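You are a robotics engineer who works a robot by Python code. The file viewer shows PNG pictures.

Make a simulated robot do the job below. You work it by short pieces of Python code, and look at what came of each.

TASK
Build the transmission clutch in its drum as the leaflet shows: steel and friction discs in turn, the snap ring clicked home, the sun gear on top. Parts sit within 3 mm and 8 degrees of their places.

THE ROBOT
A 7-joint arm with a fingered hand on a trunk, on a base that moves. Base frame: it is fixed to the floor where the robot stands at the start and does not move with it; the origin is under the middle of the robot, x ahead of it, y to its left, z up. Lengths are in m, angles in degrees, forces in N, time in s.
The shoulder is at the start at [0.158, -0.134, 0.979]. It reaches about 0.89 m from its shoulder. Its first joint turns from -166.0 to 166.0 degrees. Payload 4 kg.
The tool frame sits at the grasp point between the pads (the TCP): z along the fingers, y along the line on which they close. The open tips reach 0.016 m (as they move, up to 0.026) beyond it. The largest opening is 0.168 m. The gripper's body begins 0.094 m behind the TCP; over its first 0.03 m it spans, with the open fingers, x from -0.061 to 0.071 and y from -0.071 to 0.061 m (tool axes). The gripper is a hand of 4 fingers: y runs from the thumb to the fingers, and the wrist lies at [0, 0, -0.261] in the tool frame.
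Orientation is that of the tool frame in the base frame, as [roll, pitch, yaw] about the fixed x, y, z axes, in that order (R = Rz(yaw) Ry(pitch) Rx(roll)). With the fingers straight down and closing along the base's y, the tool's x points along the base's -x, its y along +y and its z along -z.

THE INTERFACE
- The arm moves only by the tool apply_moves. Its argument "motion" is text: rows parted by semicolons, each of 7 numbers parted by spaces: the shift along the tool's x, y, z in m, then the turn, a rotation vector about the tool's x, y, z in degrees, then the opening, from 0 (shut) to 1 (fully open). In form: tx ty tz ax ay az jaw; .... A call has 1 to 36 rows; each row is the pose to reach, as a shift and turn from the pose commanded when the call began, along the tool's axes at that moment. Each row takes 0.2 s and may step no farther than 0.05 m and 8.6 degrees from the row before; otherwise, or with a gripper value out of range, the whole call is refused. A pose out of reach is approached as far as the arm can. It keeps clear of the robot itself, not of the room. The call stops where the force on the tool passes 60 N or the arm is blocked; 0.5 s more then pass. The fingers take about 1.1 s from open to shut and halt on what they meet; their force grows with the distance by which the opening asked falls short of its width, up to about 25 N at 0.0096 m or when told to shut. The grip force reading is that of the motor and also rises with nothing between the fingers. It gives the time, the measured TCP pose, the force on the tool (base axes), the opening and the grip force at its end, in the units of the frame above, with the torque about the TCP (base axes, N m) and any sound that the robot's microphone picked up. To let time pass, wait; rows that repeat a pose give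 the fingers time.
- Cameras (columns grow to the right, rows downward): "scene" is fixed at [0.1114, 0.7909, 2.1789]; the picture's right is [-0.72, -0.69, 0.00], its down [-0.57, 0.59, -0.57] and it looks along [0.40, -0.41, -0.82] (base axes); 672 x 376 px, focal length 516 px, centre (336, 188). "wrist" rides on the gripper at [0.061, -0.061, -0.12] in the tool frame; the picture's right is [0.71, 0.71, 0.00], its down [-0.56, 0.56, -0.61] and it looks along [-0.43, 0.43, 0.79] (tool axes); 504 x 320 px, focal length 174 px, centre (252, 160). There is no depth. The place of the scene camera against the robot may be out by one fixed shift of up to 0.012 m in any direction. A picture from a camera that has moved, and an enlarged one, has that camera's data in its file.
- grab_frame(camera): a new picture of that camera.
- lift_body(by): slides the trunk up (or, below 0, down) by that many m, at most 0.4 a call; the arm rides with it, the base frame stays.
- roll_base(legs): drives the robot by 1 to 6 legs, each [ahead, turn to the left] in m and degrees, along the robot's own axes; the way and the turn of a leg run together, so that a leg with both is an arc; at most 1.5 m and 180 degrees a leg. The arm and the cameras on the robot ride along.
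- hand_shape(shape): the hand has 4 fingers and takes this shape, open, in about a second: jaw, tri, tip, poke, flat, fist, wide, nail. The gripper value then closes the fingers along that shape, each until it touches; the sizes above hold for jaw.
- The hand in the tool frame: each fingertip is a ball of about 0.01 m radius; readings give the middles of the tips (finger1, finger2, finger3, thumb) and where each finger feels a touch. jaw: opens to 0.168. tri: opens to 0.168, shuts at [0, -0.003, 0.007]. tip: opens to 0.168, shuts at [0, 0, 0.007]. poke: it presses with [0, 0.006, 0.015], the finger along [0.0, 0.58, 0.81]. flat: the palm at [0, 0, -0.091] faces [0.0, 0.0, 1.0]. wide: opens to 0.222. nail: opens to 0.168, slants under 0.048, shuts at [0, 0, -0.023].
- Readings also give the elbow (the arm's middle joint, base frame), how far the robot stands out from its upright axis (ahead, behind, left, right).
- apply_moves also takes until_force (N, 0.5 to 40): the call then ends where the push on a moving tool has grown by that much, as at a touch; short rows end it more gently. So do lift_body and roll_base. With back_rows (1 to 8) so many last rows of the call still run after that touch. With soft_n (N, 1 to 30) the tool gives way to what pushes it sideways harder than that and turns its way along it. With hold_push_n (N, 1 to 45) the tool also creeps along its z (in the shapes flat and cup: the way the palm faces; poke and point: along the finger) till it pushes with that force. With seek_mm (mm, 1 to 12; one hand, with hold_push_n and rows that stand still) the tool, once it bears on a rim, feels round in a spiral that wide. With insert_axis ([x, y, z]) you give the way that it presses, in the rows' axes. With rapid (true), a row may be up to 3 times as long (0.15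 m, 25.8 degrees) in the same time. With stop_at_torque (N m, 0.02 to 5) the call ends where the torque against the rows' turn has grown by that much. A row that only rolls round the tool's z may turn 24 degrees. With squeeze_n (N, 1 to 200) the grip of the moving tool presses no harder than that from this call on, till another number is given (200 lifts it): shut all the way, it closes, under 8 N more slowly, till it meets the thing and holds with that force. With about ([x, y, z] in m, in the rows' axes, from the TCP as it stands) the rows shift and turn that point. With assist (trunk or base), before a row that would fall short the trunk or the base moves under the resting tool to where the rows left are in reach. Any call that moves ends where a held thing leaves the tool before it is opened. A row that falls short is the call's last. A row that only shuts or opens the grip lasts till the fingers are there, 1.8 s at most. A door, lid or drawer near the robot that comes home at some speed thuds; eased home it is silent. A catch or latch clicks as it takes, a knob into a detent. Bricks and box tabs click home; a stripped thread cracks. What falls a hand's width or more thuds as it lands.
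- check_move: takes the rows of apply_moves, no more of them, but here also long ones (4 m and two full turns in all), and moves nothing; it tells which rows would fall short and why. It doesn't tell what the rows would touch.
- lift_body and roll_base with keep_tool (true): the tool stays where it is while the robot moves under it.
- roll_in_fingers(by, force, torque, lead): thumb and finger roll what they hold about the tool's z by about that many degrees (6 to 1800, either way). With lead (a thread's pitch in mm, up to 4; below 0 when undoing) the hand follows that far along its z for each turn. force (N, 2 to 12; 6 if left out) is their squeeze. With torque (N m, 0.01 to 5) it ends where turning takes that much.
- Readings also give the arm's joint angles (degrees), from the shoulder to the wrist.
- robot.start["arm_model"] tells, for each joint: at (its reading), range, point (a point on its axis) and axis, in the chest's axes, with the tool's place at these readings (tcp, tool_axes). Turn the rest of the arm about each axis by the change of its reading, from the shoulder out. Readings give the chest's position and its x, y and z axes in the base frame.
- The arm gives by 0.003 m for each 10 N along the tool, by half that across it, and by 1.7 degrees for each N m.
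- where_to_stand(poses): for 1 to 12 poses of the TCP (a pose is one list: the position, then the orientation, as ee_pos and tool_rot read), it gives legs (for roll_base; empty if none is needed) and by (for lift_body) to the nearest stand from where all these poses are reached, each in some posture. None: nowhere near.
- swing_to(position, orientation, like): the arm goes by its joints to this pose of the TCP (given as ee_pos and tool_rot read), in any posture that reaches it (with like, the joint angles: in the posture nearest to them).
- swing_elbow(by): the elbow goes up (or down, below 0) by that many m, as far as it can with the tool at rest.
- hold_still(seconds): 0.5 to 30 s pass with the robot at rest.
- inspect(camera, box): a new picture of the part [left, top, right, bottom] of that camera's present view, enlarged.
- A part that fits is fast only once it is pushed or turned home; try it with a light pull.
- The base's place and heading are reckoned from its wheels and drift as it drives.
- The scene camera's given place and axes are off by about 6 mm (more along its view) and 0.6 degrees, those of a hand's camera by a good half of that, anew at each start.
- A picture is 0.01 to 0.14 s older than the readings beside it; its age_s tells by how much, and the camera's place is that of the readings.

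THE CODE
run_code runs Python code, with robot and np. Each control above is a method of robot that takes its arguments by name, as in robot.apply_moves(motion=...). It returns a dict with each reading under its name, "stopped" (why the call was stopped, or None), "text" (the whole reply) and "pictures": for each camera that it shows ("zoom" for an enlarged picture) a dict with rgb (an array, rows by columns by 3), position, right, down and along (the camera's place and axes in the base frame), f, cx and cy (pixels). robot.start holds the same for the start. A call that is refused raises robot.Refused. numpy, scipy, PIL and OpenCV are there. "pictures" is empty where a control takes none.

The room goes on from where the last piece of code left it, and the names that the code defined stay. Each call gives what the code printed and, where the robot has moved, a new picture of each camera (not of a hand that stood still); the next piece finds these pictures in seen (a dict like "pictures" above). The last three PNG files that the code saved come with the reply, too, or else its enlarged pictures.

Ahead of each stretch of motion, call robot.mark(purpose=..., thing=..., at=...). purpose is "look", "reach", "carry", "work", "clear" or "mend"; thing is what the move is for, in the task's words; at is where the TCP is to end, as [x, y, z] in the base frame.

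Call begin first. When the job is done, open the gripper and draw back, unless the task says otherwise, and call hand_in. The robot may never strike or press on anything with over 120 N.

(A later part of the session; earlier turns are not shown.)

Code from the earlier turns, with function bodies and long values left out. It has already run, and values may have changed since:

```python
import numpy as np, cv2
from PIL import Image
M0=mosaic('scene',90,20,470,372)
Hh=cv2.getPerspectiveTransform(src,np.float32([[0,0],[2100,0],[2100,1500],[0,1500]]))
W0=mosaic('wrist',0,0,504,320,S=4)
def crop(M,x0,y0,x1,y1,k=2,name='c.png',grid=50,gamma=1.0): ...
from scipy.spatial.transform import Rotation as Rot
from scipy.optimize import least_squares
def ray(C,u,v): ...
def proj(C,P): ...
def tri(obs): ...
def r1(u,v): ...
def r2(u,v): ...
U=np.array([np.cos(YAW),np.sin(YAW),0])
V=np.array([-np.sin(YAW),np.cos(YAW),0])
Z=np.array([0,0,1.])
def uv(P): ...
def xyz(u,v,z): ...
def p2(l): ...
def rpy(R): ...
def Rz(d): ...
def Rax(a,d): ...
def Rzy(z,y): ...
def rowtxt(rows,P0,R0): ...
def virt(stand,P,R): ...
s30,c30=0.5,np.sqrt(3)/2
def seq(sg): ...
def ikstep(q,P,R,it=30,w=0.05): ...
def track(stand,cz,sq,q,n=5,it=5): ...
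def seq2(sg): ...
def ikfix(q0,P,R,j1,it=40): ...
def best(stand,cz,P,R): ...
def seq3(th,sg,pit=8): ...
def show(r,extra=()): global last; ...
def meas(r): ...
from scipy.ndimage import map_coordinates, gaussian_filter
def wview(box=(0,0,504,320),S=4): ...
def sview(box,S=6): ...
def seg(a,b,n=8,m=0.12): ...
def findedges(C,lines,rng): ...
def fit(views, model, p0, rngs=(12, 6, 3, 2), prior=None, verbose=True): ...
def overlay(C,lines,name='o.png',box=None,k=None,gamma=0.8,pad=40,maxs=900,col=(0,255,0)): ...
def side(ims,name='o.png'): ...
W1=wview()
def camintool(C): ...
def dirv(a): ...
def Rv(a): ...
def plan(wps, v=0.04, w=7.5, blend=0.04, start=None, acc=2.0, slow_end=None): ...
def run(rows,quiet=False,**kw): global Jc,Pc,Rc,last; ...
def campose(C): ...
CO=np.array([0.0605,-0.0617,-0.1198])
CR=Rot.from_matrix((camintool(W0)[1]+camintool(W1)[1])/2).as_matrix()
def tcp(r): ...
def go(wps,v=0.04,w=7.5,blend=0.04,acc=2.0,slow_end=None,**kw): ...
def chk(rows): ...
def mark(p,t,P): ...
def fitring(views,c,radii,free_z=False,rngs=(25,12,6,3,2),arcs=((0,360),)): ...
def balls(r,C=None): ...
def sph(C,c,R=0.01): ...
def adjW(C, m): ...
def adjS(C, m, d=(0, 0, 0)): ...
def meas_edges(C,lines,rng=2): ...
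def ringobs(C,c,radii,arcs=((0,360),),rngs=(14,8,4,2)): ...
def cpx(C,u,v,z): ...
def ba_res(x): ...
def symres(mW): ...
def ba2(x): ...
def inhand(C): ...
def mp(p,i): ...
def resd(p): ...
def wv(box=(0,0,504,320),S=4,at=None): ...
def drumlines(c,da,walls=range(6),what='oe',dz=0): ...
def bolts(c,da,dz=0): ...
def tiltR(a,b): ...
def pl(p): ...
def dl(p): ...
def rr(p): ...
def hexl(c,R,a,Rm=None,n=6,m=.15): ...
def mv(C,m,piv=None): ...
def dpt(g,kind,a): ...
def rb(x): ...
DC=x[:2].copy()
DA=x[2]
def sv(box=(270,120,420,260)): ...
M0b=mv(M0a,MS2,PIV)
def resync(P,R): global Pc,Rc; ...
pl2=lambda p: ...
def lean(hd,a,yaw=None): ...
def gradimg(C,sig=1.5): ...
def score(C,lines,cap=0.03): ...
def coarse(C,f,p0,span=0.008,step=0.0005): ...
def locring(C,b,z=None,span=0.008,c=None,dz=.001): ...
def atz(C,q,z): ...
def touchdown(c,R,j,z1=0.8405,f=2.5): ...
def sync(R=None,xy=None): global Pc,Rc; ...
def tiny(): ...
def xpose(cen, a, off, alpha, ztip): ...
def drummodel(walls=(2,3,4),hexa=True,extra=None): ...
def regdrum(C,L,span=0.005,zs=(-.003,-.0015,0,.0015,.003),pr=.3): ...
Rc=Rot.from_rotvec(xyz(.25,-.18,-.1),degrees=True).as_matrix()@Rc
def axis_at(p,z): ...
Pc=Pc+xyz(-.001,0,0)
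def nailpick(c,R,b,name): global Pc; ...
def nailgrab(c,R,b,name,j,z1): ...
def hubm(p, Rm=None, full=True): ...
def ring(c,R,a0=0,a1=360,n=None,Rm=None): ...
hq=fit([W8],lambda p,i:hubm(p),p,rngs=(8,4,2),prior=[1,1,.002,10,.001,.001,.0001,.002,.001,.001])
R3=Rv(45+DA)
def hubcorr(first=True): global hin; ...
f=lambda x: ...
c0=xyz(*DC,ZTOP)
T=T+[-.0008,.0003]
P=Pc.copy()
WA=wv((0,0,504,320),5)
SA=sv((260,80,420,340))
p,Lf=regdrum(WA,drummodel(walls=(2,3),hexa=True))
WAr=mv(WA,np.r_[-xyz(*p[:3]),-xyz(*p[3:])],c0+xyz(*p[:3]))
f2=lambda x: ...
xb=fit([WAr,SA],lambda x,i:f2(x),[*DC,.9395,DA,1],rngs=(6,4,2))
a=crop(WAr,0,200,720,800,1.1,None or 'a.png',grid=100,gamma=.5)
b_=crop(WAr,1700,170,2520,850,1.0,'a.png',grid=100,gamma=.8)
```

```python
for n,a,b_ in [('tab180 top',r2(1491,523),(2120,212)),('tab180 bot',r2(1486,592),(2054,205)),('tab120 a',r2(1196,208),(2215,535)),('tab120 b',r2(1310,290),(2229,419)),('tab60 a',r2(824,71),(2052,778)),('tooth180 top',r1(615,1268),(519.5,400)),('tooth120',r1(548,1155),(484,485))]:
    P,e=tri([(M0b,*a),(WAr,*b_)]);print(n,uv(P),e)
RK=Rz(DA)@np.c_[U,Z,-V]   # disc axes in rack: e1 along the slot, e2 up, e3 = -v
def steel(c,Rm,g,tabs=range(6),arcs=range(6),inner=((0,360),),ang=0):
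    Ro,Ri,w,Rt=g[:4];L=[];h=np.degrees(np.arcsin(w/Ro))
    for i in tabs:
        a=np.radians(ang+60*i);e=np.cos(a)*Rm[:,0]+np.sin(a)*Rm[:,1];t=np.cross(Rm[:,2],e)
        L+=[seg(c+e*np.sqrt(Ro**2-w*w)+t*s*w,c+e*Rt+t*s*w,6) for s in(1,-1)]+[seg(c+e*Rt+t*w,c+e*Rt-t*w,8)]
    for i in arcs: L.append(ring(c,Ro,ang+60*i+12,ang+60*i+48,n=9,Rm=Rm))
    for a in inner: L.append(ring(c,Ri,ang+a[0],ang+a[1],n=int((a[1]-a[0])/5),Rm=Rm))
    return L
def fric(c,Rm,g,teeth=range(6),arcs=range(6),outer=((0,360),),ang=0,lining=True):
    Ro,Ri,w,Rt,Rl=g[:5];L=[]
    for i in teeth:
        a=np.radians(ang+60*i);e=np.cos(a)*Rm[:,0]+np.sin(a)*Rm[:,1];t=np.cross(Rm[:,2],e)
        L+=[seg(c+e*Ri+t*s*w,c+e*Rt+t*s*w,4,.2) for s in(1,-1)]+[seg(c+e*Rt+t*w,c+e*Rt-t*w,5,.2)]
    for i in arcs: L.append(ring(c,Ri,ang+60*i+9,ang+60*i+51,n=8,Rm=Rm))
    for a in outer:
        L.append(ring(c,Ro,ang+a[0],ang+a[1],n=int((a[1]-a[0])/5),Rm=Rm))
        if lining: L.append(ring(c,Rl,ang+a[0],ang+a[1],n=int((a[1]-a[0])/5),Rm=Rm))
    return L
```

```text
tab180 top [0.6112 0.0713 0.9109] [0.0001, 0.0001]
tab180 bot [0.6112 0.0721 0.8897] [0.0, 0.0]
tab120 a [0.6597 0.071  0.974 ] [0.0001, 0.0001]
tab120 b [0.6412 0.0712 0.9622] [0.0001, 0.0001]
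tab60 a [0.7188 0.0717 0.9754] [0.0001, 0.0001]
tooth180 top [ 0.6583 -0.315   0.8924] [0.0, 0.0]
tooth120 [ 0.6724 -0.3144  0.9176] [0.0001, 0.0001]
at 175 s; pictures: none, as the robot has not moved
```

```python
def Rk(a,tilt=0,yaw=0): return Rz(yaw)@Rax(U,tilt)@RK@Rz(a)
# steel 1: scene sees +v face, wrist -v face
def ms(p,i):
    Rm=Rk(p[3],p[4],p[5]); c=xyz(*p[:3])+Rm[:,2]*p[10]/2*(1 if i==1 else -1)
    return steel(c,Rm,p[6:10],tabs=(1,2,3) if i==1 else (0,1,2,3),arcs=(1,2) if i==1 else (0,1,2),inner=((70,220),) if i==1 else ((30,190),))
ps_=fit([M0b,WAr],ms,[.6905,.0725,.9003,0,0,0,.065,.044,.0107,.0795,.002],rngs=(4,3,2),prior=[1,1,1,5,5,5,1,1,1,1,.001]);print(ps_)
def mf(p,i):
    Rm=Rk(p[3],p[4],p[5]); c=xyz(*p[:3])-Rm[:,2]*0.0015
    return fric(c,Rm,p[6:11],teeth=(2,3) if i==1 else (0,1,2,3),arcs=(2,) if i==1 else (0,1,2),outer=((70,200),) if i==1 else ((-20,200),))
pf_=fit([M0b,WAr],mf,[.6935,-.316,.889,0,0,0,.065,.0425,.0035,.0355,.0475],rngs=(6,4,3,2),prior=[1,1,1,5,5,5,1,1,1,1,1]);print(pf_)
side([overlay(WAr,ms(ps_,1),None,maxs=520),overlay(M0b,ms(ps_,0),None,maxs=520,pad=10),overlay(WAr,mf(pf_,1),None,maxs=520,gamma=.5),overlay(M0b,mf(pf_,0),None,maxs=420,gamma=.5,pad=10)])
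```

```text
fit n=246/247 med=0.36 inl=0.86
[0.6889 0.073  0.904  0.3376 1.0446 0.1637 0.0656 0.0473 0.0109 0.0782 0.0057]
  fit n=250/250 med=0.64 inl=0.65
[ 0.6915 -0.3096  0.8964  0.2394 -0.7457  1.0891  0.0647  0.0415  0.0039  0.0348  0.0474]
at 175 s; pictures: o.png
```

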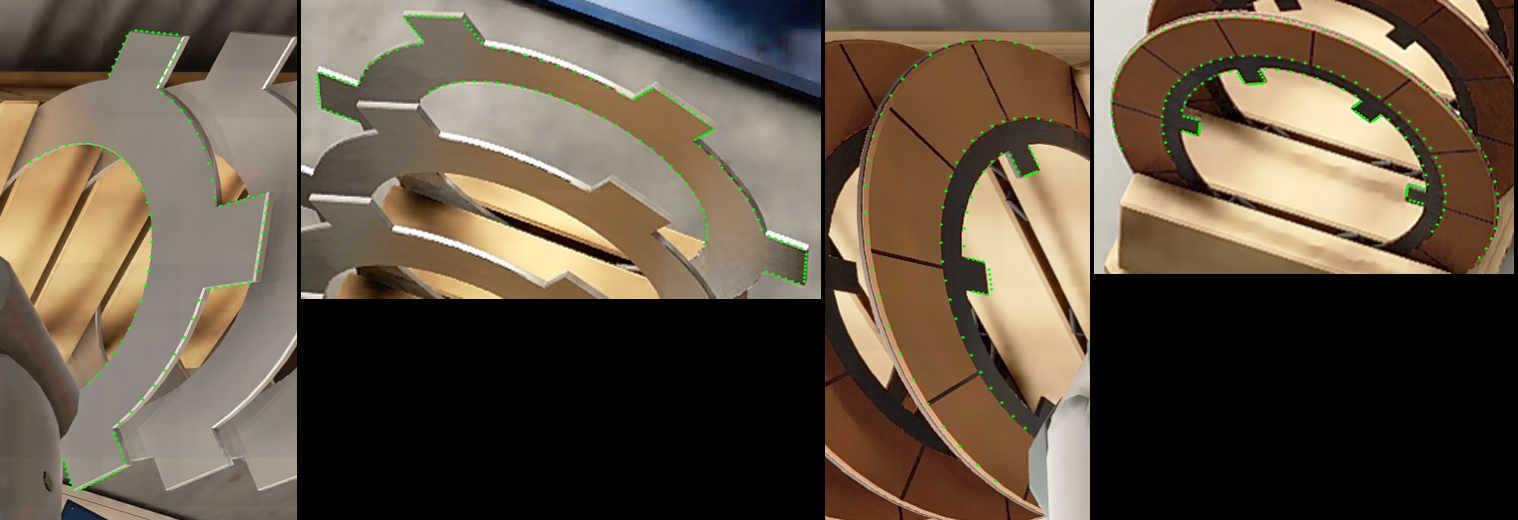

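```python
STEEL=np.array([.0658,.047,.011,.079]);FRIC=np.array([.0655,.042,.004,.035,.048])
mark('reach','blue cushion spring',xyz(0.66,-0.47,0.945))
r=robot.roll_base(legs=[[-0.109,-52.0],[-0.272,0],[0,52.8]]); show(r,('robot x, y, heading','chest position'))
print(uv(r['chest position'])); sync()
print(uv(Pc),rpy(Rc))
```

```text
uv [0.4282 0.1461 1.0192] rpy [180.0, 0.0, 157.5] F [-0.2 -0.7  0.6] T [0.01, 0.04, 0.0] w 0.0873 g 0.1 q [-4.3, -50.7, -0.2, 113.9, 0.1, 66.4, 8.4] | robot x, y, heading: [0.0615, -0.0981, 21.0] | chest position: [0.0635, -0.1004, 1.0996]
[ 0.022  -0.1167  1.0996]
[0.4285 0.1462 1.0193] [-179.9612    0.1022  157.4551]
at 182 s; pictures: scene, wrist
```

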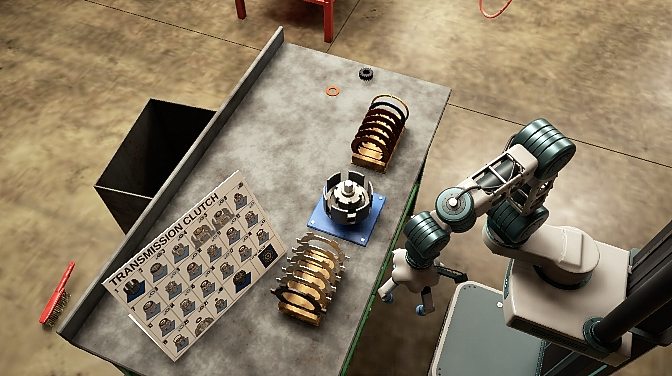

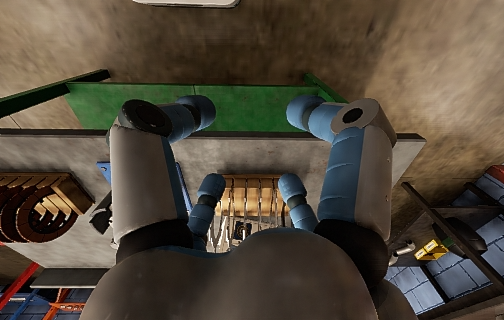

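```python
# spacing of the discs from the scene mosaic
def mf1(p): return fric(xyz(p[0],p[1]+.00175,p[2]),Rk(0),FRIC,teeth=(1,2),arcs=(1,),outer=((25,190),))
def line_search(C,f,p0,span,step=.0005):
    g=np.arange(-span,span,step); s=[score(C,f(np.array(p0)+[0,d,0])) for d in g]; return np.array(p0)+[0,g[int(np.argmax(s))],0]
FP=[]
for i in range(5):
    p=line_search(M0b,mf1,[.6935,-.3165-.0305*i,.889],.008); p=fit([M0b],lambda p,i_:mf1(p),p,rngs=(3,2),prior=[1,1,1e-5],verbose=False);FP.append(p);print('F',p)
def msp(p): return [ring(xyz(p[0],p[1]+.0015,p[2]),p[3],35,190,Rm=Rk(0)),ring(xyz(p[0],p[1]+.0015,p[2]),p[4],50,180,Rm=Rk(0))]
d=FP[4]-FP[3]
p=fit([M0b],lambda p,i:msp(p),[*(FP[4]+d),.0655,.052],rngs=(6,3,2),prior=[1,.003,1e-5,1,1]);print('spring',p);SP=p
p=fit([M0b],lambda p,i:msp(p),[*(FP[4]+2*d+[0,0,.001]),.067,.06],rngs=(6,3,2),prior=[1,.003,.0003,1,1]);print('snap',p);SN=p
def ms1(p,t=.001): return steel(xyz(p[0],p[1]+t,p[2]),Rk(0),STEEL,tabs=(1,2,3),arcs=(1,2),inner=((60,150),))
SPos=[]
for i in range(6):
    f=lambda p:ms1(p,.001 if i<5 else .0035)
    p=line_search(M0b,f,[.6900,.072+.0305*i,.9003],.01); p=fit([M0b],lambda p,i_:f(p),p,rngs=(3,2),prior=[1,1,1e-5],verbose=False);SPos.append(p);print('S',p)
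overlay(M0b,msp(SP)+msp(SN)+mf1(FP[4]),maxs=600,pad=10);
def Rrack(sg): return Rz(DA)@Rzy(U*.5-Z*c30,sg*V)
def Rdrum(pit,th=-1): return Rz(DA)@Rzy(U*np.cos(np.radians(pit))-Z*np.sin(np.radians(pit)),th*Z)
for sg in (1,-1):
  for dz in (0,0.04):
    Rr=Rrack(sg)
    sq=[(xyz(.55,.0,1.03),lean(25,25,25+sg*50)),(xyz(.62,-.47,1.02),Rr),(xyz(.66,-.47,.94),Rr),(xyz(.6,-.47,1.07),Rr),(xyz(.63,-.118,1.01),Rdrum(0)),(xyz(.62,-.118,.95),Rdrum(-5)),(xyz(.62,-.118,.915),Rdrum(10)),(xyz(.58,-.118,.92),Rdrum(10)),(xyz(.62,.06,1.0),Rr),(xyz(.65,.2,.96),Rr),(xyz(.65,.2,1.01),Rr),(xyz(.62,-.118,1.01),Rdrum(-5)),(xyz(.62,-.118,.94),Rdrum(-5)),(xyz(.58,-.118,.93),Rdrum(10)),(xyz(.64,-.32,1.0),Rr),(xyz(.66,-.32,.94),Rr)]
    print(sg,dz,end=' ');chk([(P+Z*dz,R,.1) for P,R in sq])
```

```text
F [ 0.6933 -0.315   0.889 ]
F [ 0.6934 -0.3474  0.889 ]
F [ 0.6938 -0.3797  0.889 ]
F [ 0.6939 -0.4117  0.889 ]
F [ 0.6936 -0.4427  0.889 ]
  fit n=57/57 med=0.18 inl=0.88
spring [ 0.6943 -0.4757  0.889   0.0652  0.0504]
  fit n=57/57 med=0.18 inl=0.95
snap [ 0.6947 -0.5078  0.89    0.0665  0.0596]
S [0.6897 0.0722 0.9003]
S [0.6895 0.1044 0.9003]
S [0.6891 0.1366 0.9003]
S [0.6888 0.1687 0.9003]
S [0.6884 0.2009 0.9003]
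S [0.6884 0.2346 0.9003]
1 0 check: would fall short: row 6, 13, 14 (row 6: joint 2, 5 at its end (1 is at the shoulder); short by 0.021 m and 2.0 degrees; another posture of the arm reaches the last pose; with assist the robot looks for a place from which the rows are in reach)
1 0.04 check: would fall short: row 6, 13, 14 (row 6: joint 2, 5 at its end (1 is at the shoulder); short by 0.01 m and 1.0 degrees; another posture of the arm reaches the last pose; with assist the robot looks for a place from which the rows are in reach)
-1 0 check: every row is in reach
-1 0.04 check: would fall short: row 6, 12, 13, 14 (row 6: joint 2, 5 at its end (1 is at the shoulder); short by 0.011 m and 1.0 degrees; another posture of the arm reaches the last pose; with assist the robot looks for a place from which the rows are in reach)
at 182 s; pictures: scene, wrist, o.png
```

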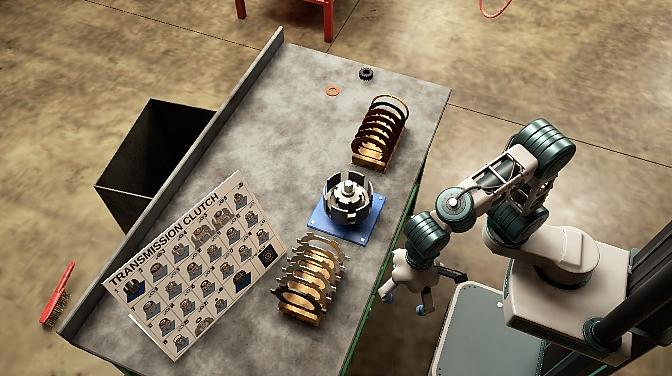

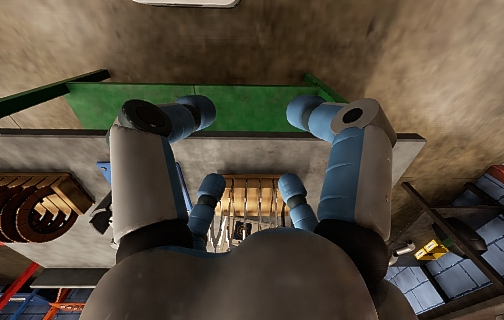

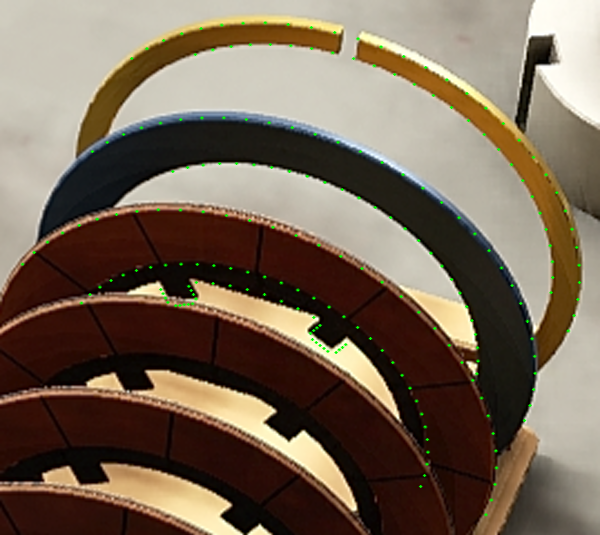

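```python
def rackpose(cen,r,back=0.0,a=120):
    Rr=Rrack(-1); e=-Rr[:,2]
    return xyz(*cen[:3])+e*(r+0.007+back),Rr
Pg,Rr=rackpose(SP,.0582,.035)
r=robot.hand_shape(shape='tip'); Jc=1.0; last=r
rows=plan([(xyz(.55,.0,1.04),lean(25,25,-25),.55),(xyz(.60,-.42,1.04),Rr,.12),(Pg,Rr,.045)],blend=0.1); chk(rows)
r=run(rows); print(r['fingertips'])
WB=wv((60,0,440,280),5)
def rack1lines(idx=(3,4),sp=True,sn=True,face=1):
    L=[]
    for i in idx: L+=[ring(xyz(*FP[i])+V*.00175*face,FRIC[0],40,170,Rm=Rk(0))]
    if sp: L+=[ring(xyz(*SP[:3])+V*.0015*face,R_,40,170,Rm=Rk(0)) for R_ in SP[3:]]
    if sn: L+=[ring(xyz(*SN[:3])+V*.0015*face,R_,40,170,Rm=Rk(0)) for R_ in SN[3:]]
    return L
overlay(WB,rack1lines(),box=[400,0,1500,1100],k=.9,gamma=.6);
```

```text
check: every row is in reach
uv [ 0.6434 -0.4759  0.975 ] rpy [-180.0, -30.0, 22.1] F [ 0.1 -0.6 -0.7] T [0.02, -0.01, 0.0] w 0.0099 g 7.9 q [47.6, -8.0, 24.7, 98.2, -22.5, 31.5, 65.5] | joints allow a turn about the tool's z of: [110.0, -240.0]
   cam-tcp [ 0.643  -0.4768  0.9755] err mm [-1.1 -0.7 -0.2] deg [0.13 0.09 0.06]
[[0.1198, 0.0, -0.0098], [-0.0004, 0.0042, 0.0017], [-0.118, -0.0004, -0.0081], [-0.0003, -0.0096, 0.0039]]
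at 188 s; pictures: scene, wrist, o.png
```

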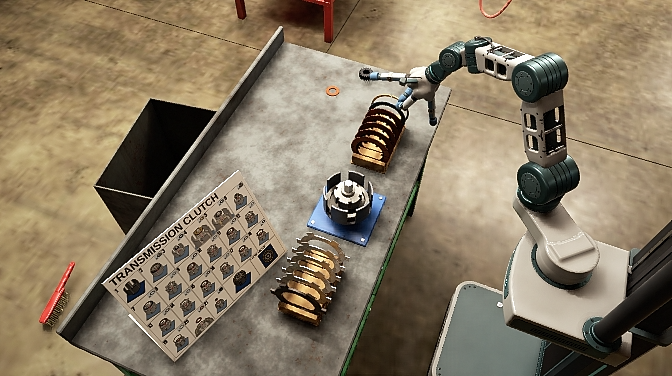

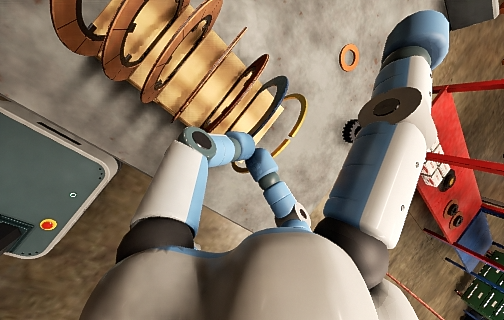

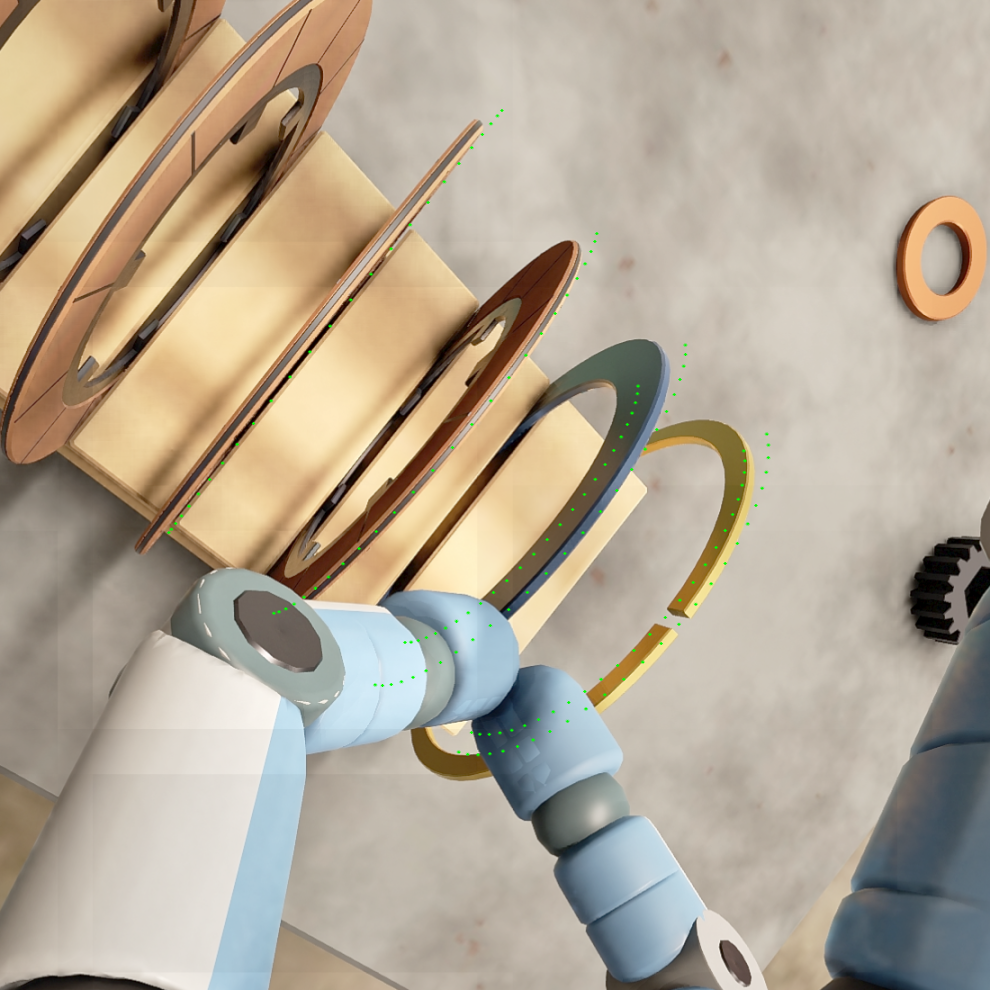

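```python
def regmodel(C,L,c0,span=0.008,zs=(-.004,-.002,0,.002,.004),pr=.3,step=.001,rngs=(8,4,2),pz=.004):
    g=np.arange(-span,span+1e-9,step)
    _,a,b_,z=max((score(C,[l+xyz(a,b_,z) for l in L]),a,b_,z) for a in g for b_ in g for z in zs)
    def f(p,i=0):
        D=Rot.from_rotvec(xyz(*p[3:6]),degrees=True).as_matrix(); return [(l-c0)@D.T+c0+xyz(*p[:3]) for l in L]
    p=fit([C],f,[a,b_,z,0,0,0],rngs=rngs,prior=[.01,.01,pz,pr/3,pr/3,pr]); return p,f(p)
WB=wv((40,0,330,200),6)
L=[]
for i in (1,2): L+=[ring(xyz(*FP[i])-V*.00175,R_,10,190,Rm=Rk(0)) for R_ in (FRIC[0],FRIC[4])]
L+=[ring(xyz(*FP[4])+V*.00175,R_,-10,130,Rm=Rk(0)) for R_ in (FRIC[0],FRIC[4])]
L+=[ring(xyz(*SP[:3])+V*.0015,R_,-10,95,Rm=Rk(0)) for R_ in SP[3:]]+[ring(xyz(*SN[:3])+V*.0015,R_,10,110,Rm=Rk(0)) for R_ in SN[3:]]
p,Lf=regmodel(WB,L,xyz(*SP[:3]),span=.01,pr=.5);print(p[:3]*1000,p[3:])
overlay(WB,Lf,box=[350,0,1700,1200],k=.75,gamma=.6);
```

```text
fit n=192/282 med=0.92 inl=0.51
[-6.5293  1.1265 -1.1892] [-0.3038 -0.0022 -0.0724]
at 188 s; pictures: o.png
```

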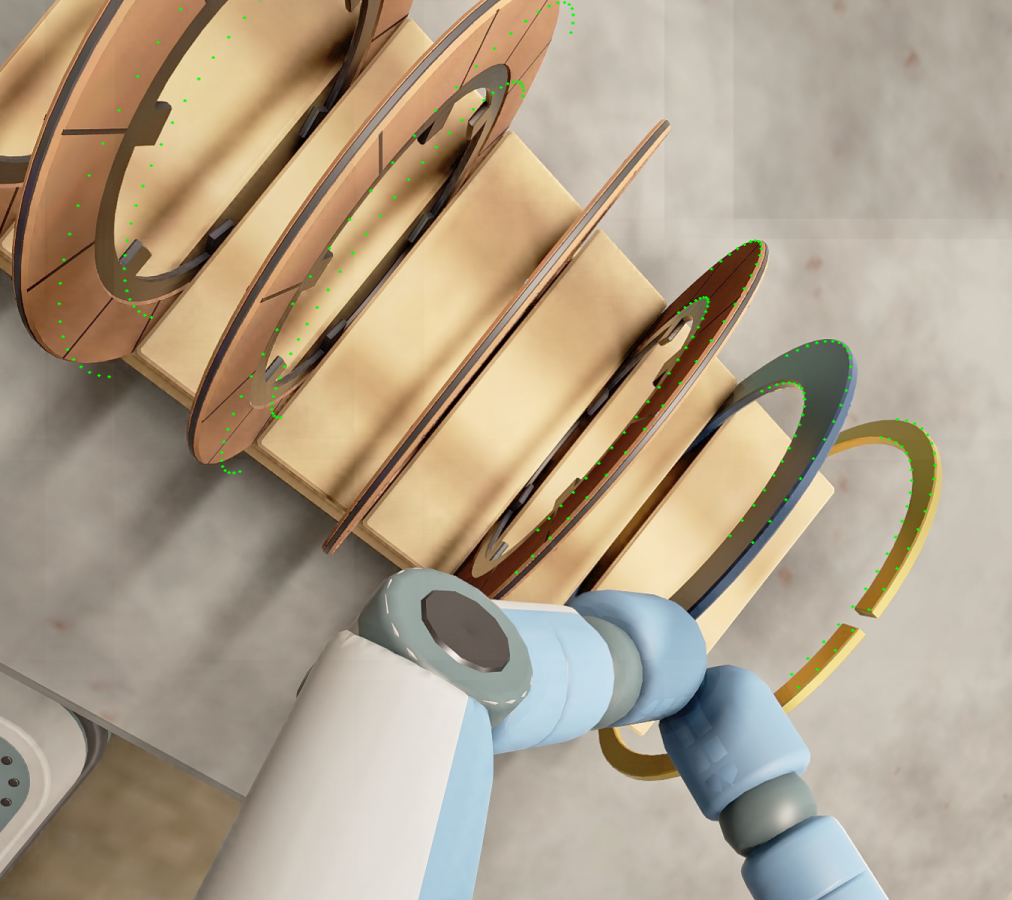

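```python
for pr in (0.5,3):
    p,Lf=regmodel(WB,L,xyz(*SP[:3]),span=.012,zs=np.arange(-.004,.013,.001),pr=pr,rngs=(30,20,10,5,2),pz=.01);print(p[:3]*1000,p[3:])
overlay(WB,Lf,box=[350,0,1700,1200],k=.75,gamma=.6);
```

```text
fit n=186/282 med=0.52 inl=0.66
[-5.958  1.117 -2.401] [-0.2073 -0.0017 -0.1891]
  fit n=153/282 med=0.88 inl=0.53
[-4.9192  3.7334  1.3886] [  2.9644 -34.1635   1.5752]
at 188 s; pictures: o.png
```

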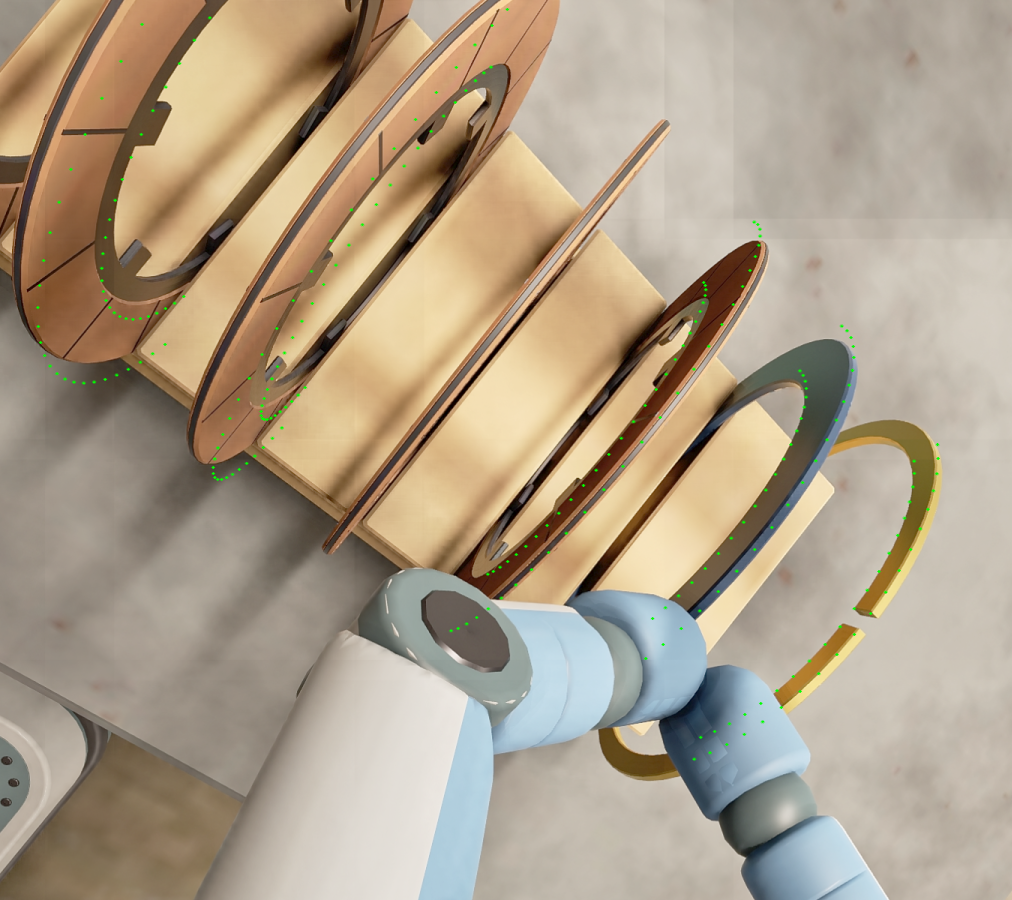

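```python
def cfit(C,groups,p0,tilt=False):
    def res(p):
        Rm=Rk(0,p[3],p[4]);n=Rm[:,2];c=xyz(*p[:3]);o=[]
        for R_,pts in groups:
            q=proj(C,ring(c,R_,n=1440,Rm=Rm))
            for t in pts:
                i=np.argmin(((q-t)**2).sum(1));d=q[(i+1)%1439]-q[i-1];d/=np.linalg.norm(d);o.append((q[i]-t)@[-d[1],d[0]])
        return np.r_[o,p[3:]/(1 if tilt else .001)]
    s=least_squares(res,np.r_[p0,0,0],x_scale=[.001]*3+[1,1]);return s.x,np.abs(s.fun).max()
o=lambda l:[np.array([350+u/.75,v/.75]) for u,v in l]
g1=[(FRIC[4],o([(96,235),(105,285),(135,302),(100,190),(140,80),(185,5)])),(FRIC[0],o([(22,280),(40,340),(85,362),(30,190),(65,85),(108,3)]))]
g2=[(FRIC[4],o([(251,385),(262,408),(275,330),(340,218),(430,105),(498,64),(511,85)])),(FRIC[0],o([(195,440),(210,463),(215,375),(270,265),(365,135),(498,8)]))]
for g,i in ((g1,1),(g2,2)):
    for t in (False,True): print(i,FP[i],cfit(WB,g,FP[i]+[-.006,0,0],t))
for nm,c_,Rs,arc in (('F4',FP[4],(FRIC[0],FRIC[4]),(-10,130)),('sp',SP[:3],SP[3:],(-10,95)),('sn',SN[:3],SN[3:],(10,110))):
    q=fit([WB],lambda p,i:[ring(xyz(*p),R_,*arc,Rm=Rk(0)) for R_ in Rs],c_+[-.006,.0027,-.002],rngs=(8,4,2));print(nm,c_,q)
```

```text
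1 [ 0.6934 -0.3474  0.889 ] (array([ 0.6871, -0.3469,  0.9022, -0.    ,  0.    ]), np.float64(3.3938990223244603))
1 [ 0.6934 -0.3474  0.889 ] (array([ 0.6869, -0.3454,  0.8971, -0.6801,  0.1892]), np.float64(2.4773996336339796))
2 [ 0.6938 -0.3797  0.889 ] (array([ 0.6859, -0.3759,  0.8901, -0.0001, -0.0001]), np.float64(8.490907700854192))
2 [ 0.6938 -0.3797  0.889 ] (array([ 0.6865, -0.3768,  0.8892, -1.3323, -0.7209]), np.float64(6.039470802341968))
  fit n=56/56 med=0.22 inl=0.73
F4 [ 0.6936 -0.4427  0.889 ] [ 0.69   -0.4404  0.8823]
  fit n=42/42 med=0.64 inl=0.64
sp [ 0.6943 -0.4757  0.889 ] [ 0.6845 -0.4707  0.8945]
  fit n=39/40 med=0.87 inl=0.56
sn [ 0.6947 -0.5078  0.89  ] [ 0.6873 -0.505   0.89  ]
at 188 s; pictures: none, as the robot has not moved
```

```python
e=o([(666.5,120.5),(327,552.5)]);d1,d2=[ray(WB,*t) for t in e];th=np.arccos(d1@d2);m=(d1+d2)/np.linalg.norm(d1+d2)
cF=uv(WB['position']+m*FRIC[0]/np.sin(th/2));n=np.cross(d1,d2);print(cF,FP[3],uv(n/np.linalg.norm(n)),uv(WB['position']))
# joint fit with a free focal length and distortion, on the two-sided view of the rack
def projd(C,P,fs,k1):
    P=np.asarray(P)-C['position'];z=P@C['along'];x=(P@C['right'])/z;y_=(P@C['down'])/z;s=fs*(1+k1*(x*x+y_*y_));return np.stack([C['cx']+C['f']*x*s,C['cy']+C['f']*y_*s],-1)
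# straightness of the bench edge in the last full wrist picture
A=wv((0,0,504,320),2); Image.fromarray(A['rgb']).save('a.png')
for C,pts in ((W0,[(204,289),(1744,842)]),):
    a,b_=np.array(pts,float);P=[C['position']+ray(C,*(a+(b_-a)*t)) for t in np.linspace(0.02,.98,40)]
    m_,n_,w_=findedges(C,[np.array(P)],6);print((((m_-proj(C,np.array(P)))*n_).sum(1)*(w_>.5)).round(1))
```

```text
[ 0.6862 -0.4073  0.8907] [ 0.6939 -0.4117  0.889 ] [-0.0107  0.9998  0.0168] [ 0.6386 -0.4116  1.112 ]
[-6.8  3.4 -7.  -6.6 -6.2 -6.5 -6.2 -7.   5.3 -6.   1.4  3.5 -6.  -5.8 -6.  -5.6  2.3 -5.7 -5.5 -5.2 -5.5 -5.4 -5.4 -5.5 -5.1  1.9 -5.2  1.6  1.9 -0.   0.
 -0.   0.  -0.   0.   0.   1.1 -5.  -4.5  1.1]
at 188 s; pictures: a.png
```

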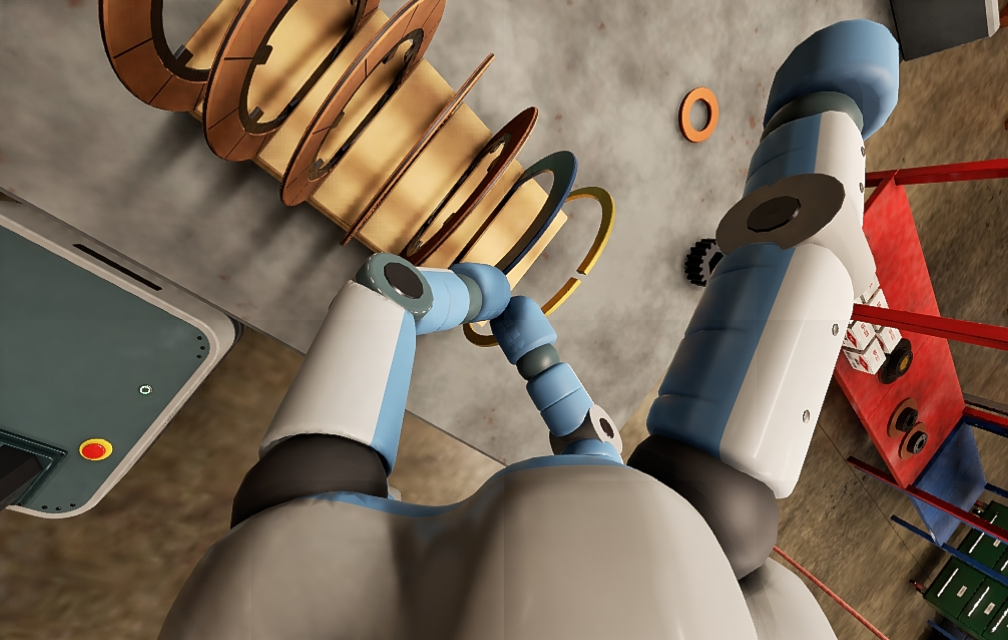

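```python
ODt=xyz(.0076,-.0039,0);ODR=np.eye(3)
_meas0=meas
def o2m(P,R): return ODR@P+ODt,ODR@R
def tcp(r):
    C=r['pictures'].get('wrist') if r.get('pictures') else None
    if C is None: C=robot.grab_frame(camera='wrist')['pictures']['wrist']
    p,Rk_=campose(C);R=Rk_@CR.T; P=p-R@CO; P0,R0=meas(r)
    return o2m((P+P0)/2,Rot.from_matrix([R,R0]).mean().as_matrix())
def sync(R=None,P=None):
    global Pc,Rc
    Pm,Rm=tcp(last); Pc=Pm if P is None else np.array(P); Rc=Rm if R is None else R.copy()
def mark(p,t,P): robot.mark(purpose=p,thing=t,at=[round(float(x),4) for x in ODR.T@(np.asarray(P)-ODt)])
def show(r,extra=()):
    global last
    last=r
    s='F %s T %s w %s g %s q %s'%(uv(r.get('mean force',r['wrist_force'])).round(1),uv(r['ft_torque']).round(2),r['gripper_width'],r['grip_force'],[int(round(x)) for x in r['joint angles']])
    if r.get('stopped'): s+=' STOP '+str(r['stopped'])[:75]
    known={'stopped','text','clock','ee_pos','tool_rot','wrist_force','ft_torque','gripper_width','grip_force','shape','fingertips','joint angles','elbow','trunk travel left (down, up)','robot x, y, heading','stands out','chest position','chest axes','pictures','mean force',"joints allow a turn about the tool's z of"}
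    for k_ in r:
        if (k_ not in known and not k_.startswith('stopped in')) or k_ in extra: s+=' | %s: %s'%(k_,r[k_])
    print(s)
def tips(): print('   tips',last['fingertips'][1],last['fingertips'][3])
Pc=Pc+ODt
JO=0.055
cen=SP[:3]+[0,0,.001]
Pg,Rr=rackpose(cen,.0582,.017)
r=go([(Pg,Rr,JO)],v=0.01); tips()
W=wv((170,60,330,200),6)
Ls=[ring(xyz(*cen)+V*.0015,R_,-10,95,Rm=Rk(0)) for R_ in SP[3:]]
q=fit([W],lambda p,i:[l+xyz(*p) for l in Ls],[0,0,0],rngs=(8,4,2),prior=[.002,1,.001]);print(q*1000)
overlay(W,[l+xyz(*q) for l in Ls]+[sph(W,Pc+Rc@np.array(t),.008) for t in last['fingertips'][1::2]],maxs=700,gamma=.6);
```

```text
F [-0.4  0.4  0.3] T [-0.06 -0.02  0.  ] w 0.0094 g 0.1 q [47, -8, 26, 99, -22, 29, 65]
   cam-tcp [ 0.6543 -0.477   0.9601] err mm [ 1.1 -1.  -1. ] deg [-0.   -0.01  0.07]
   tips [0.0006, 0.0129, 0.0072] [0.0002, -0.0141, 0.006]
  fit n=42/42 med=0.93 inl=0.60
[-2.7358  0.1279  2.8117]
at 189 s; pictures: scene, wrist, o.png
```

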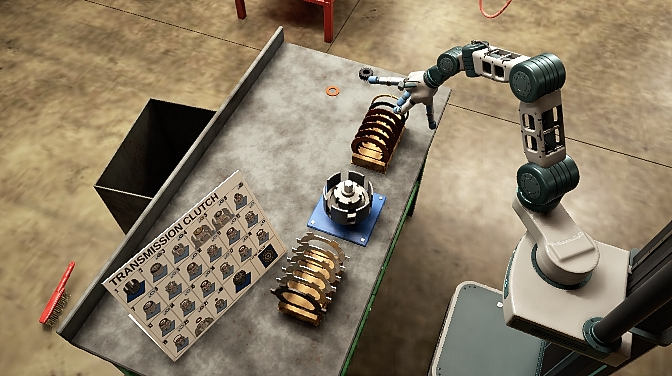

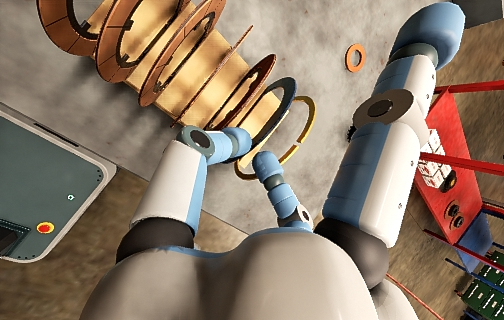

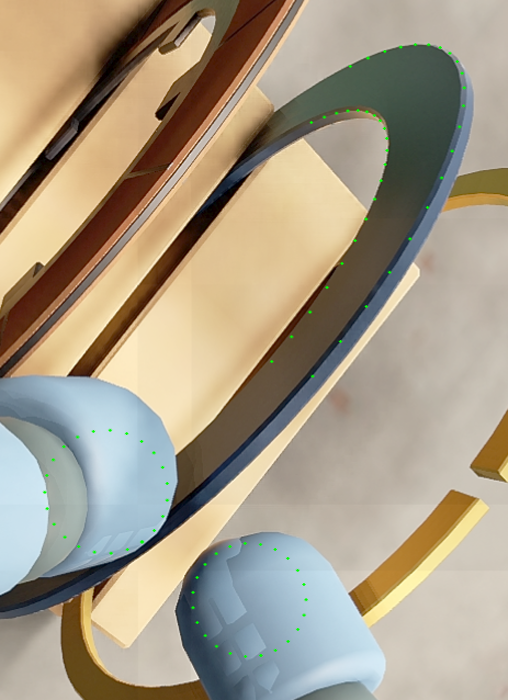

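```python
Lf_=cv2.warpPerspective(M0['rgb'],np.diag([3,3,1.])@Hh,(6300,4500),flags=cv2.INTER_CUBIC)
g=lambda im,ga=.55:(255*(im/255.)**ga).astype(np.uint8)
a=g(Lf_[1470:2400,300:1130]); 
b1=cv2.resize(g(W1['rgb'][280:520,1060:1350],.7),None,fx=2.2,fy=2.2,interpolation=cv2.INTER_CUBIC)
side([a,b1])
```

```text
at 189 s; pictures: o.png
```

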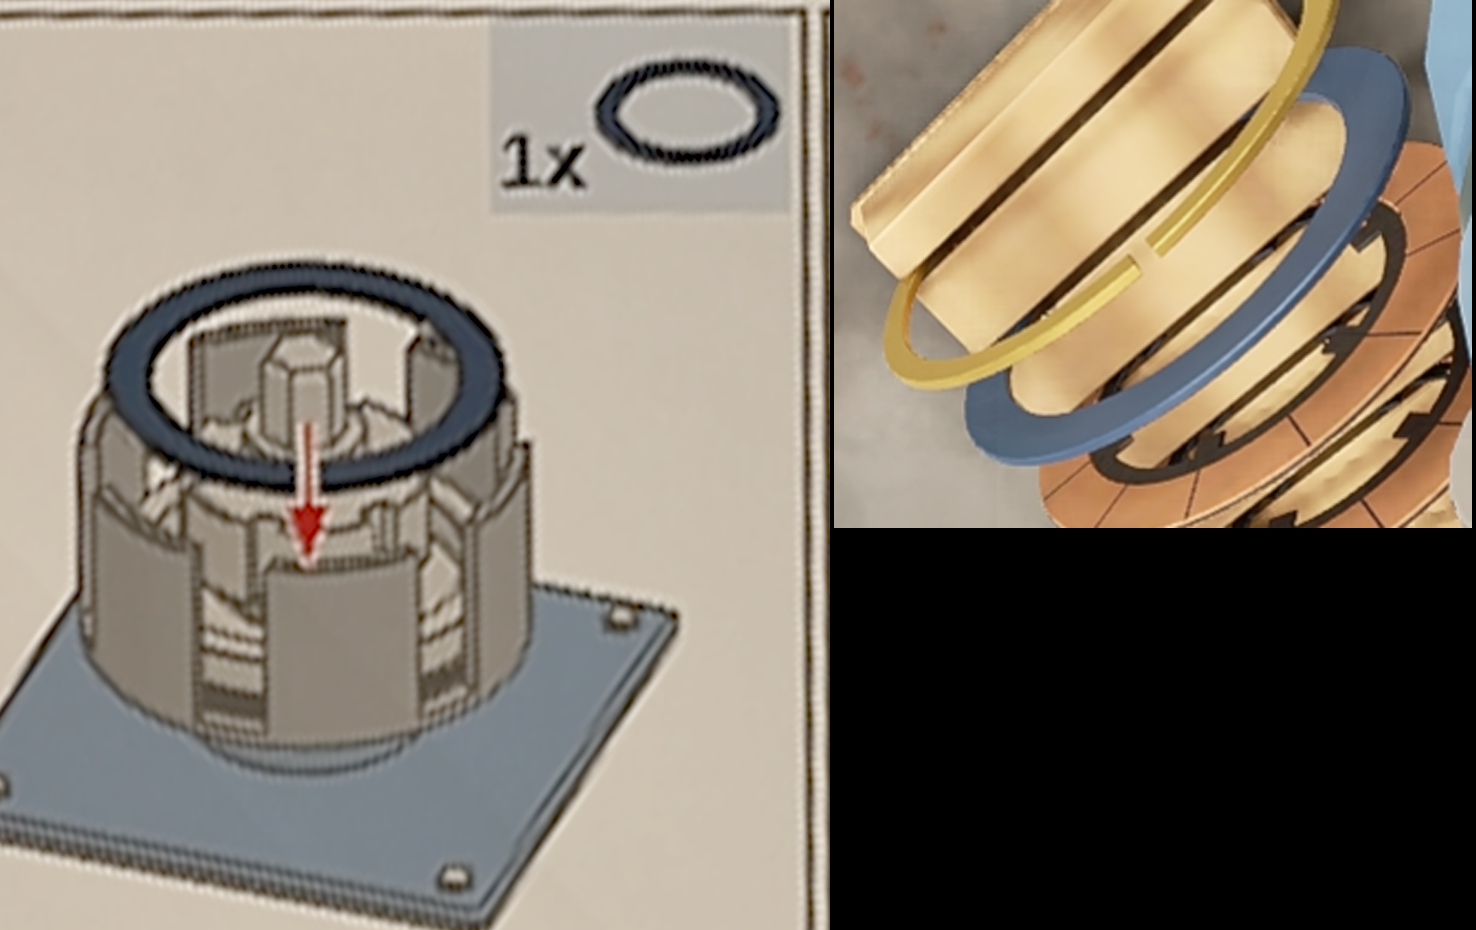

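```python
col=Lf_[1470:2400,300:1130].astype(float).mean(2)
for x_ in (270,285,335,350):
    pr=col[240:510,x_-4:x_+5].mean(1);d=np.gradient(gaussian_filter(pr,1.5))
    print(x_,240+np.argmin(d[:35]),275+np.argmax(d[35:70]),440+np.argmin(d[200:230]),475+np.argmax(d[235:]))
W=wv((170,60,330,200),6)
def f(p,i):
    c=xyz(*p[:3]) if i==0 else xyz(*p[5:8])
    if i==0: return [ring(c+V*.0012,.0652,0,100,Rm=Rk(0)),ring(c+V*(.0012+p[3]),p[4],-25,95,Rm=Rk(0))]
    return [ring(c+V*.0012,.0652,35,190,Rm=Rk(0)),ring(c+V*(.0012+p[3]),p[4],50,180,Rm=Rk(0))]
q=fit([W,M0b],f,[*(cen+[-.001,0,.001]),0.001,.0508,*SP[:3]],rngs=(8,4,2),prior=[.003,1,.002,1,1,1,1,1e-5]);print(q)
overlay(W,f(q,0),maxs=600,gamma=.6);
```

```text
270 261 299 453 495
285 260 298 458 497
335 261 299 455 495
350 263 302 446 492
  fit n=101/101 med=0.39 inl=0.83
[ 0.6929 -0.4762  0.8909  0.0001  0.0501  0.6941 -0.4757  0.889 ]
at 189 s; pictures: o.png
```

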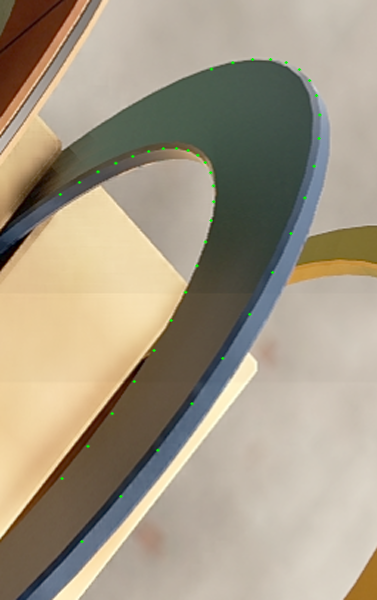

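```python
cen=np.array([0.6929,-0.4764,0.8905])
Pg,Rr=rackpose(cen,.058)
P1,_=rackpose(cen,.058,.011)
r=go([(P1,Rr,JO),(Pg,Rr,JO)],v=0.006,blend=0.003,until_force=4); tips()
if not r['stopped']:
    r=run([(Pg,Rr,0)]*3); tips()
```

```text
F [-1.1  1.2  2.9] T [-0.02  0.01 -0.01] w 0.0095 g 0.2 q [46, -8, 28, 99, -21, 27, 64] | touch: [None, [0.0002, 0.033, -0.0049], None, [-0.0005, -0.0344, -0.0031]]
   cam-tcp [ 0.6598 -0.4764  0.9465] err mm [-0.6  0.3 -0.2] deg [-0.09 -0.05  0.02]
   tips [-0.0006, 0.0119, 0.0068] [0.0002, -0.0141, 0.006]
F [-0.3  0.4  0.7] T [-0.    0.02  0.02] w 0.0008 g 25.1 q [47, -8, 28, 99, -21, 27, 64] | touch: [None, [-0.0001, 0.0019, 0.0061], None, [-0.0002, -0.0014, 0.0049]]
   cam-tcp [ 0.6601 -0.4767  0.9455] err mm [-0.3 -0.1 -1.3] deg [ 0.03 -0.    0.01]
   tips [0.0001, 0.009, 0.0064] [-0.0005, -0.0061, 0.0055]
at 192 s; pictures: scene, wrist
```

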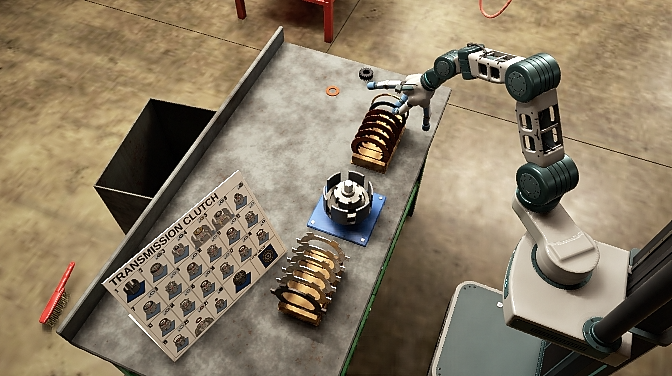

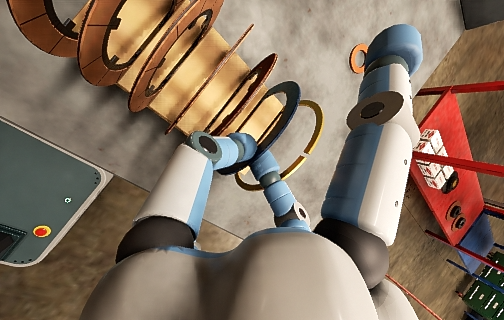

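```python
from scipy.spatial import cKDTree
INRACK={'F0':(FP[0],.0655),'F1':(FP[1],.0655),'F2':(FP[2],.0655),'F3':(FP[3],.0655),'F4':(FP[4],.0655),'SN':(SN[:3],.0665)}
for i in range(6): INRACK['S%d'%i]=(SPos[i],.079)
def obstacles(drum=True):
    pts=[]
    for k_,(c_,R_) in INRACK.items():
        for rr in np.arange(.045,R_+.001,(R_-.045)/4): pts.append(ring(xyz(*c_[:3]),rr,-30,210,n=70,Rm=Rk(0)))
    for v0,v1 in ((-.527,-.297),(.055,.253)):
        g=np.mgrid[.635:.75:.005,v0:v1:.005].reshape(2,-1).T; pts.append(np.array([xyz(a,b_,.857) for a,b_ in g]))
    if drum:
        for z in np.arange(.87,.937,.006): pts.append(ring(xyz(*DC,z),.072,n=100))
        for z in np.arange(.94,.975,.004): pts.append(ring(xyz(*DC,z),.013,n=20))
    return cKDTree(np.vstack(pts))
def handpts(sq=True):
    P=[];sp=(.109,0) if sq else (.124,-.013)
    for s in (1,-1):
        for t in np.linspace(0,1,8): P+=[[s*(sp[0]+(.045-sp[0])*t),0,sp[1]+(-.1-sp[1])*t]]
        for t in np.linspace(.3,1,6): P+=[[0,s*(.01+.038*t),.007-.047*t]]
    P+=[[.061,-.061,-.12]]+[[.05*np.cos(a),.05*np.sin(a),-.11] for a in np.linspace(0,6.28,12)]
    return np.array(P)
def discpts(Lc,R_,droop=0):
    a=np.linspace(0,2*np.pi,48);o=[]
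    for rr in (R_,.05):
        o.append(np.c_[rr*np.cos(a),0*a,Lc+rr*np.sin(a)])
    return np.vstack(o)@Rax([1,0,0],-droop).T+[0,0,.007]
def clear(rows,Lc=None,R_=None,skip=0,droop=0,drum=True):
    T_=obstacles(drum);h=handpts(Lc is not None)
    dh=[T_.query(P+h@R.T)[0].min()-.012 for P,R,j in rows[skip:]]
    s='clear hand %.0f@%d'%(min(dh)*1000,skip+np.argmin(dh))
    if Lc is not None:
        dd=[min(T_.query(P+discpts(Lc,R_,d*max(0,-R[2,1]))@R.T)[0].min() for d in (0,droop)) for P,R,j in rows[skip:]]; s+=' disc %.0f@%d'%(min(dd)*1000,skip+np.argmin(dd))
    print(s,'rows',len(rows))
def slerp(A,B,t): return Rot.from_rotvec(Rot.from_matrix(B@A.T).as_rotvec()*t).as_matrix()@A
mark('carry','blue cushion spring',xyz(DC[0]-.065,DC[1],0.925))
rows=plan([(Pg+Z*0.05,Rr,0),(Pg+Z*0.125-U*0.07,Rr,0)],v=0.025,blend=0.025); clear(rows,.058,.0652,skip=4)
r=run(rows+[rows[-1]]*2);tips()
def tcam(W):
    P,R=W['tool'];o=dict(W);o.update(position=R.T@(W['position']-P),right=R.T@W['right'],down=R.T@W['down'],along=R.T@W['along']);return o
def heldframe(x):
    # x: lateral shift, offset along y, distance to centre, droop, roll, spin ; frame: e1 points back to the hand, e3 = thumb side
    D=Rax([1,0,0],-x[3])@Rax([0,0,1],x[4])
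    c=np.array([0,x[1],.007])+D@np.array([x[0],0,x[2]])
    Rm=D@np.c_[[0,0,-1.],[1,0,0],[0,-1,0]]@Rz(x[5]); return c,Rm
def mspr(x,Ro=.0652,Ri=.0501,t=.003):
    c,Rm=heldframe(x);c=c+Rm[:,2]*t/2; return [ring(c,Ro,30,330,Rm=Rm),ring(c,Ri,30,330,Rm=Rm)]
def fitheld(W,m,x0,rngs=(14,8,4,2),prior=(.005,.001,.005,10,5,5),search=True):
    C=tcam(W);x0=np.array(x0,float)
    if search:
        best=max((score(C,m(x0+[a,0,b_,d,e,0])),a,b_,d,e) for a in (-.003,-.0015,0,.0015,.003) for b_ in (-.004,-.002,0,.002) for d in np.arange(-search,search+.1,.5) for e in (-1.5,0,1.5))
        x0=x0+[best[1],0,best[2],best[3],best[4],0]
    x=fit([C],lambda x,i:m(x),x0,rngs=rngs,prior=prior); print('held mm',(x[:3]*1000).round(1),'droop,roll,spin',x[3:].round(2)); return x,C
W=wv((130,0,370,200),6)
x,C=fitheld(W,mspr,[0,0,.057,0,0,0],search=6); overlay(C,mspr(x),maxs=600,gamma=.6);
```

```text
clear hand 92@4 disc 32@4 rows 8
F [-0.4  0.2 -0.9] T [0.02 0.03 0.02] w 0.0007 g 25.0 q [53, -9, 9, 100, -30, 45, 71] | touch: [None, [0.0001, 0.0018, 0.0068], None, [-0.0003, -0.0011, 0.0054]]
   cam-tcp [ 0.592  -0.4763  1.0719] err mm [1.6 0.3 0.1] deg [-0.02 -0.02  0.01]
   tips [0.0001, 0.009, 0.0064] [-0.0005, -0.0061, 0.0055]
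  fit n=76/120 med=0.30 inl=0.83
held mm [-1.4 -0.8 46.2] droop,roll,spin [ -1.48   0.07 -18.11]
at 194 s; pictures: scene, wrist, o.png
```

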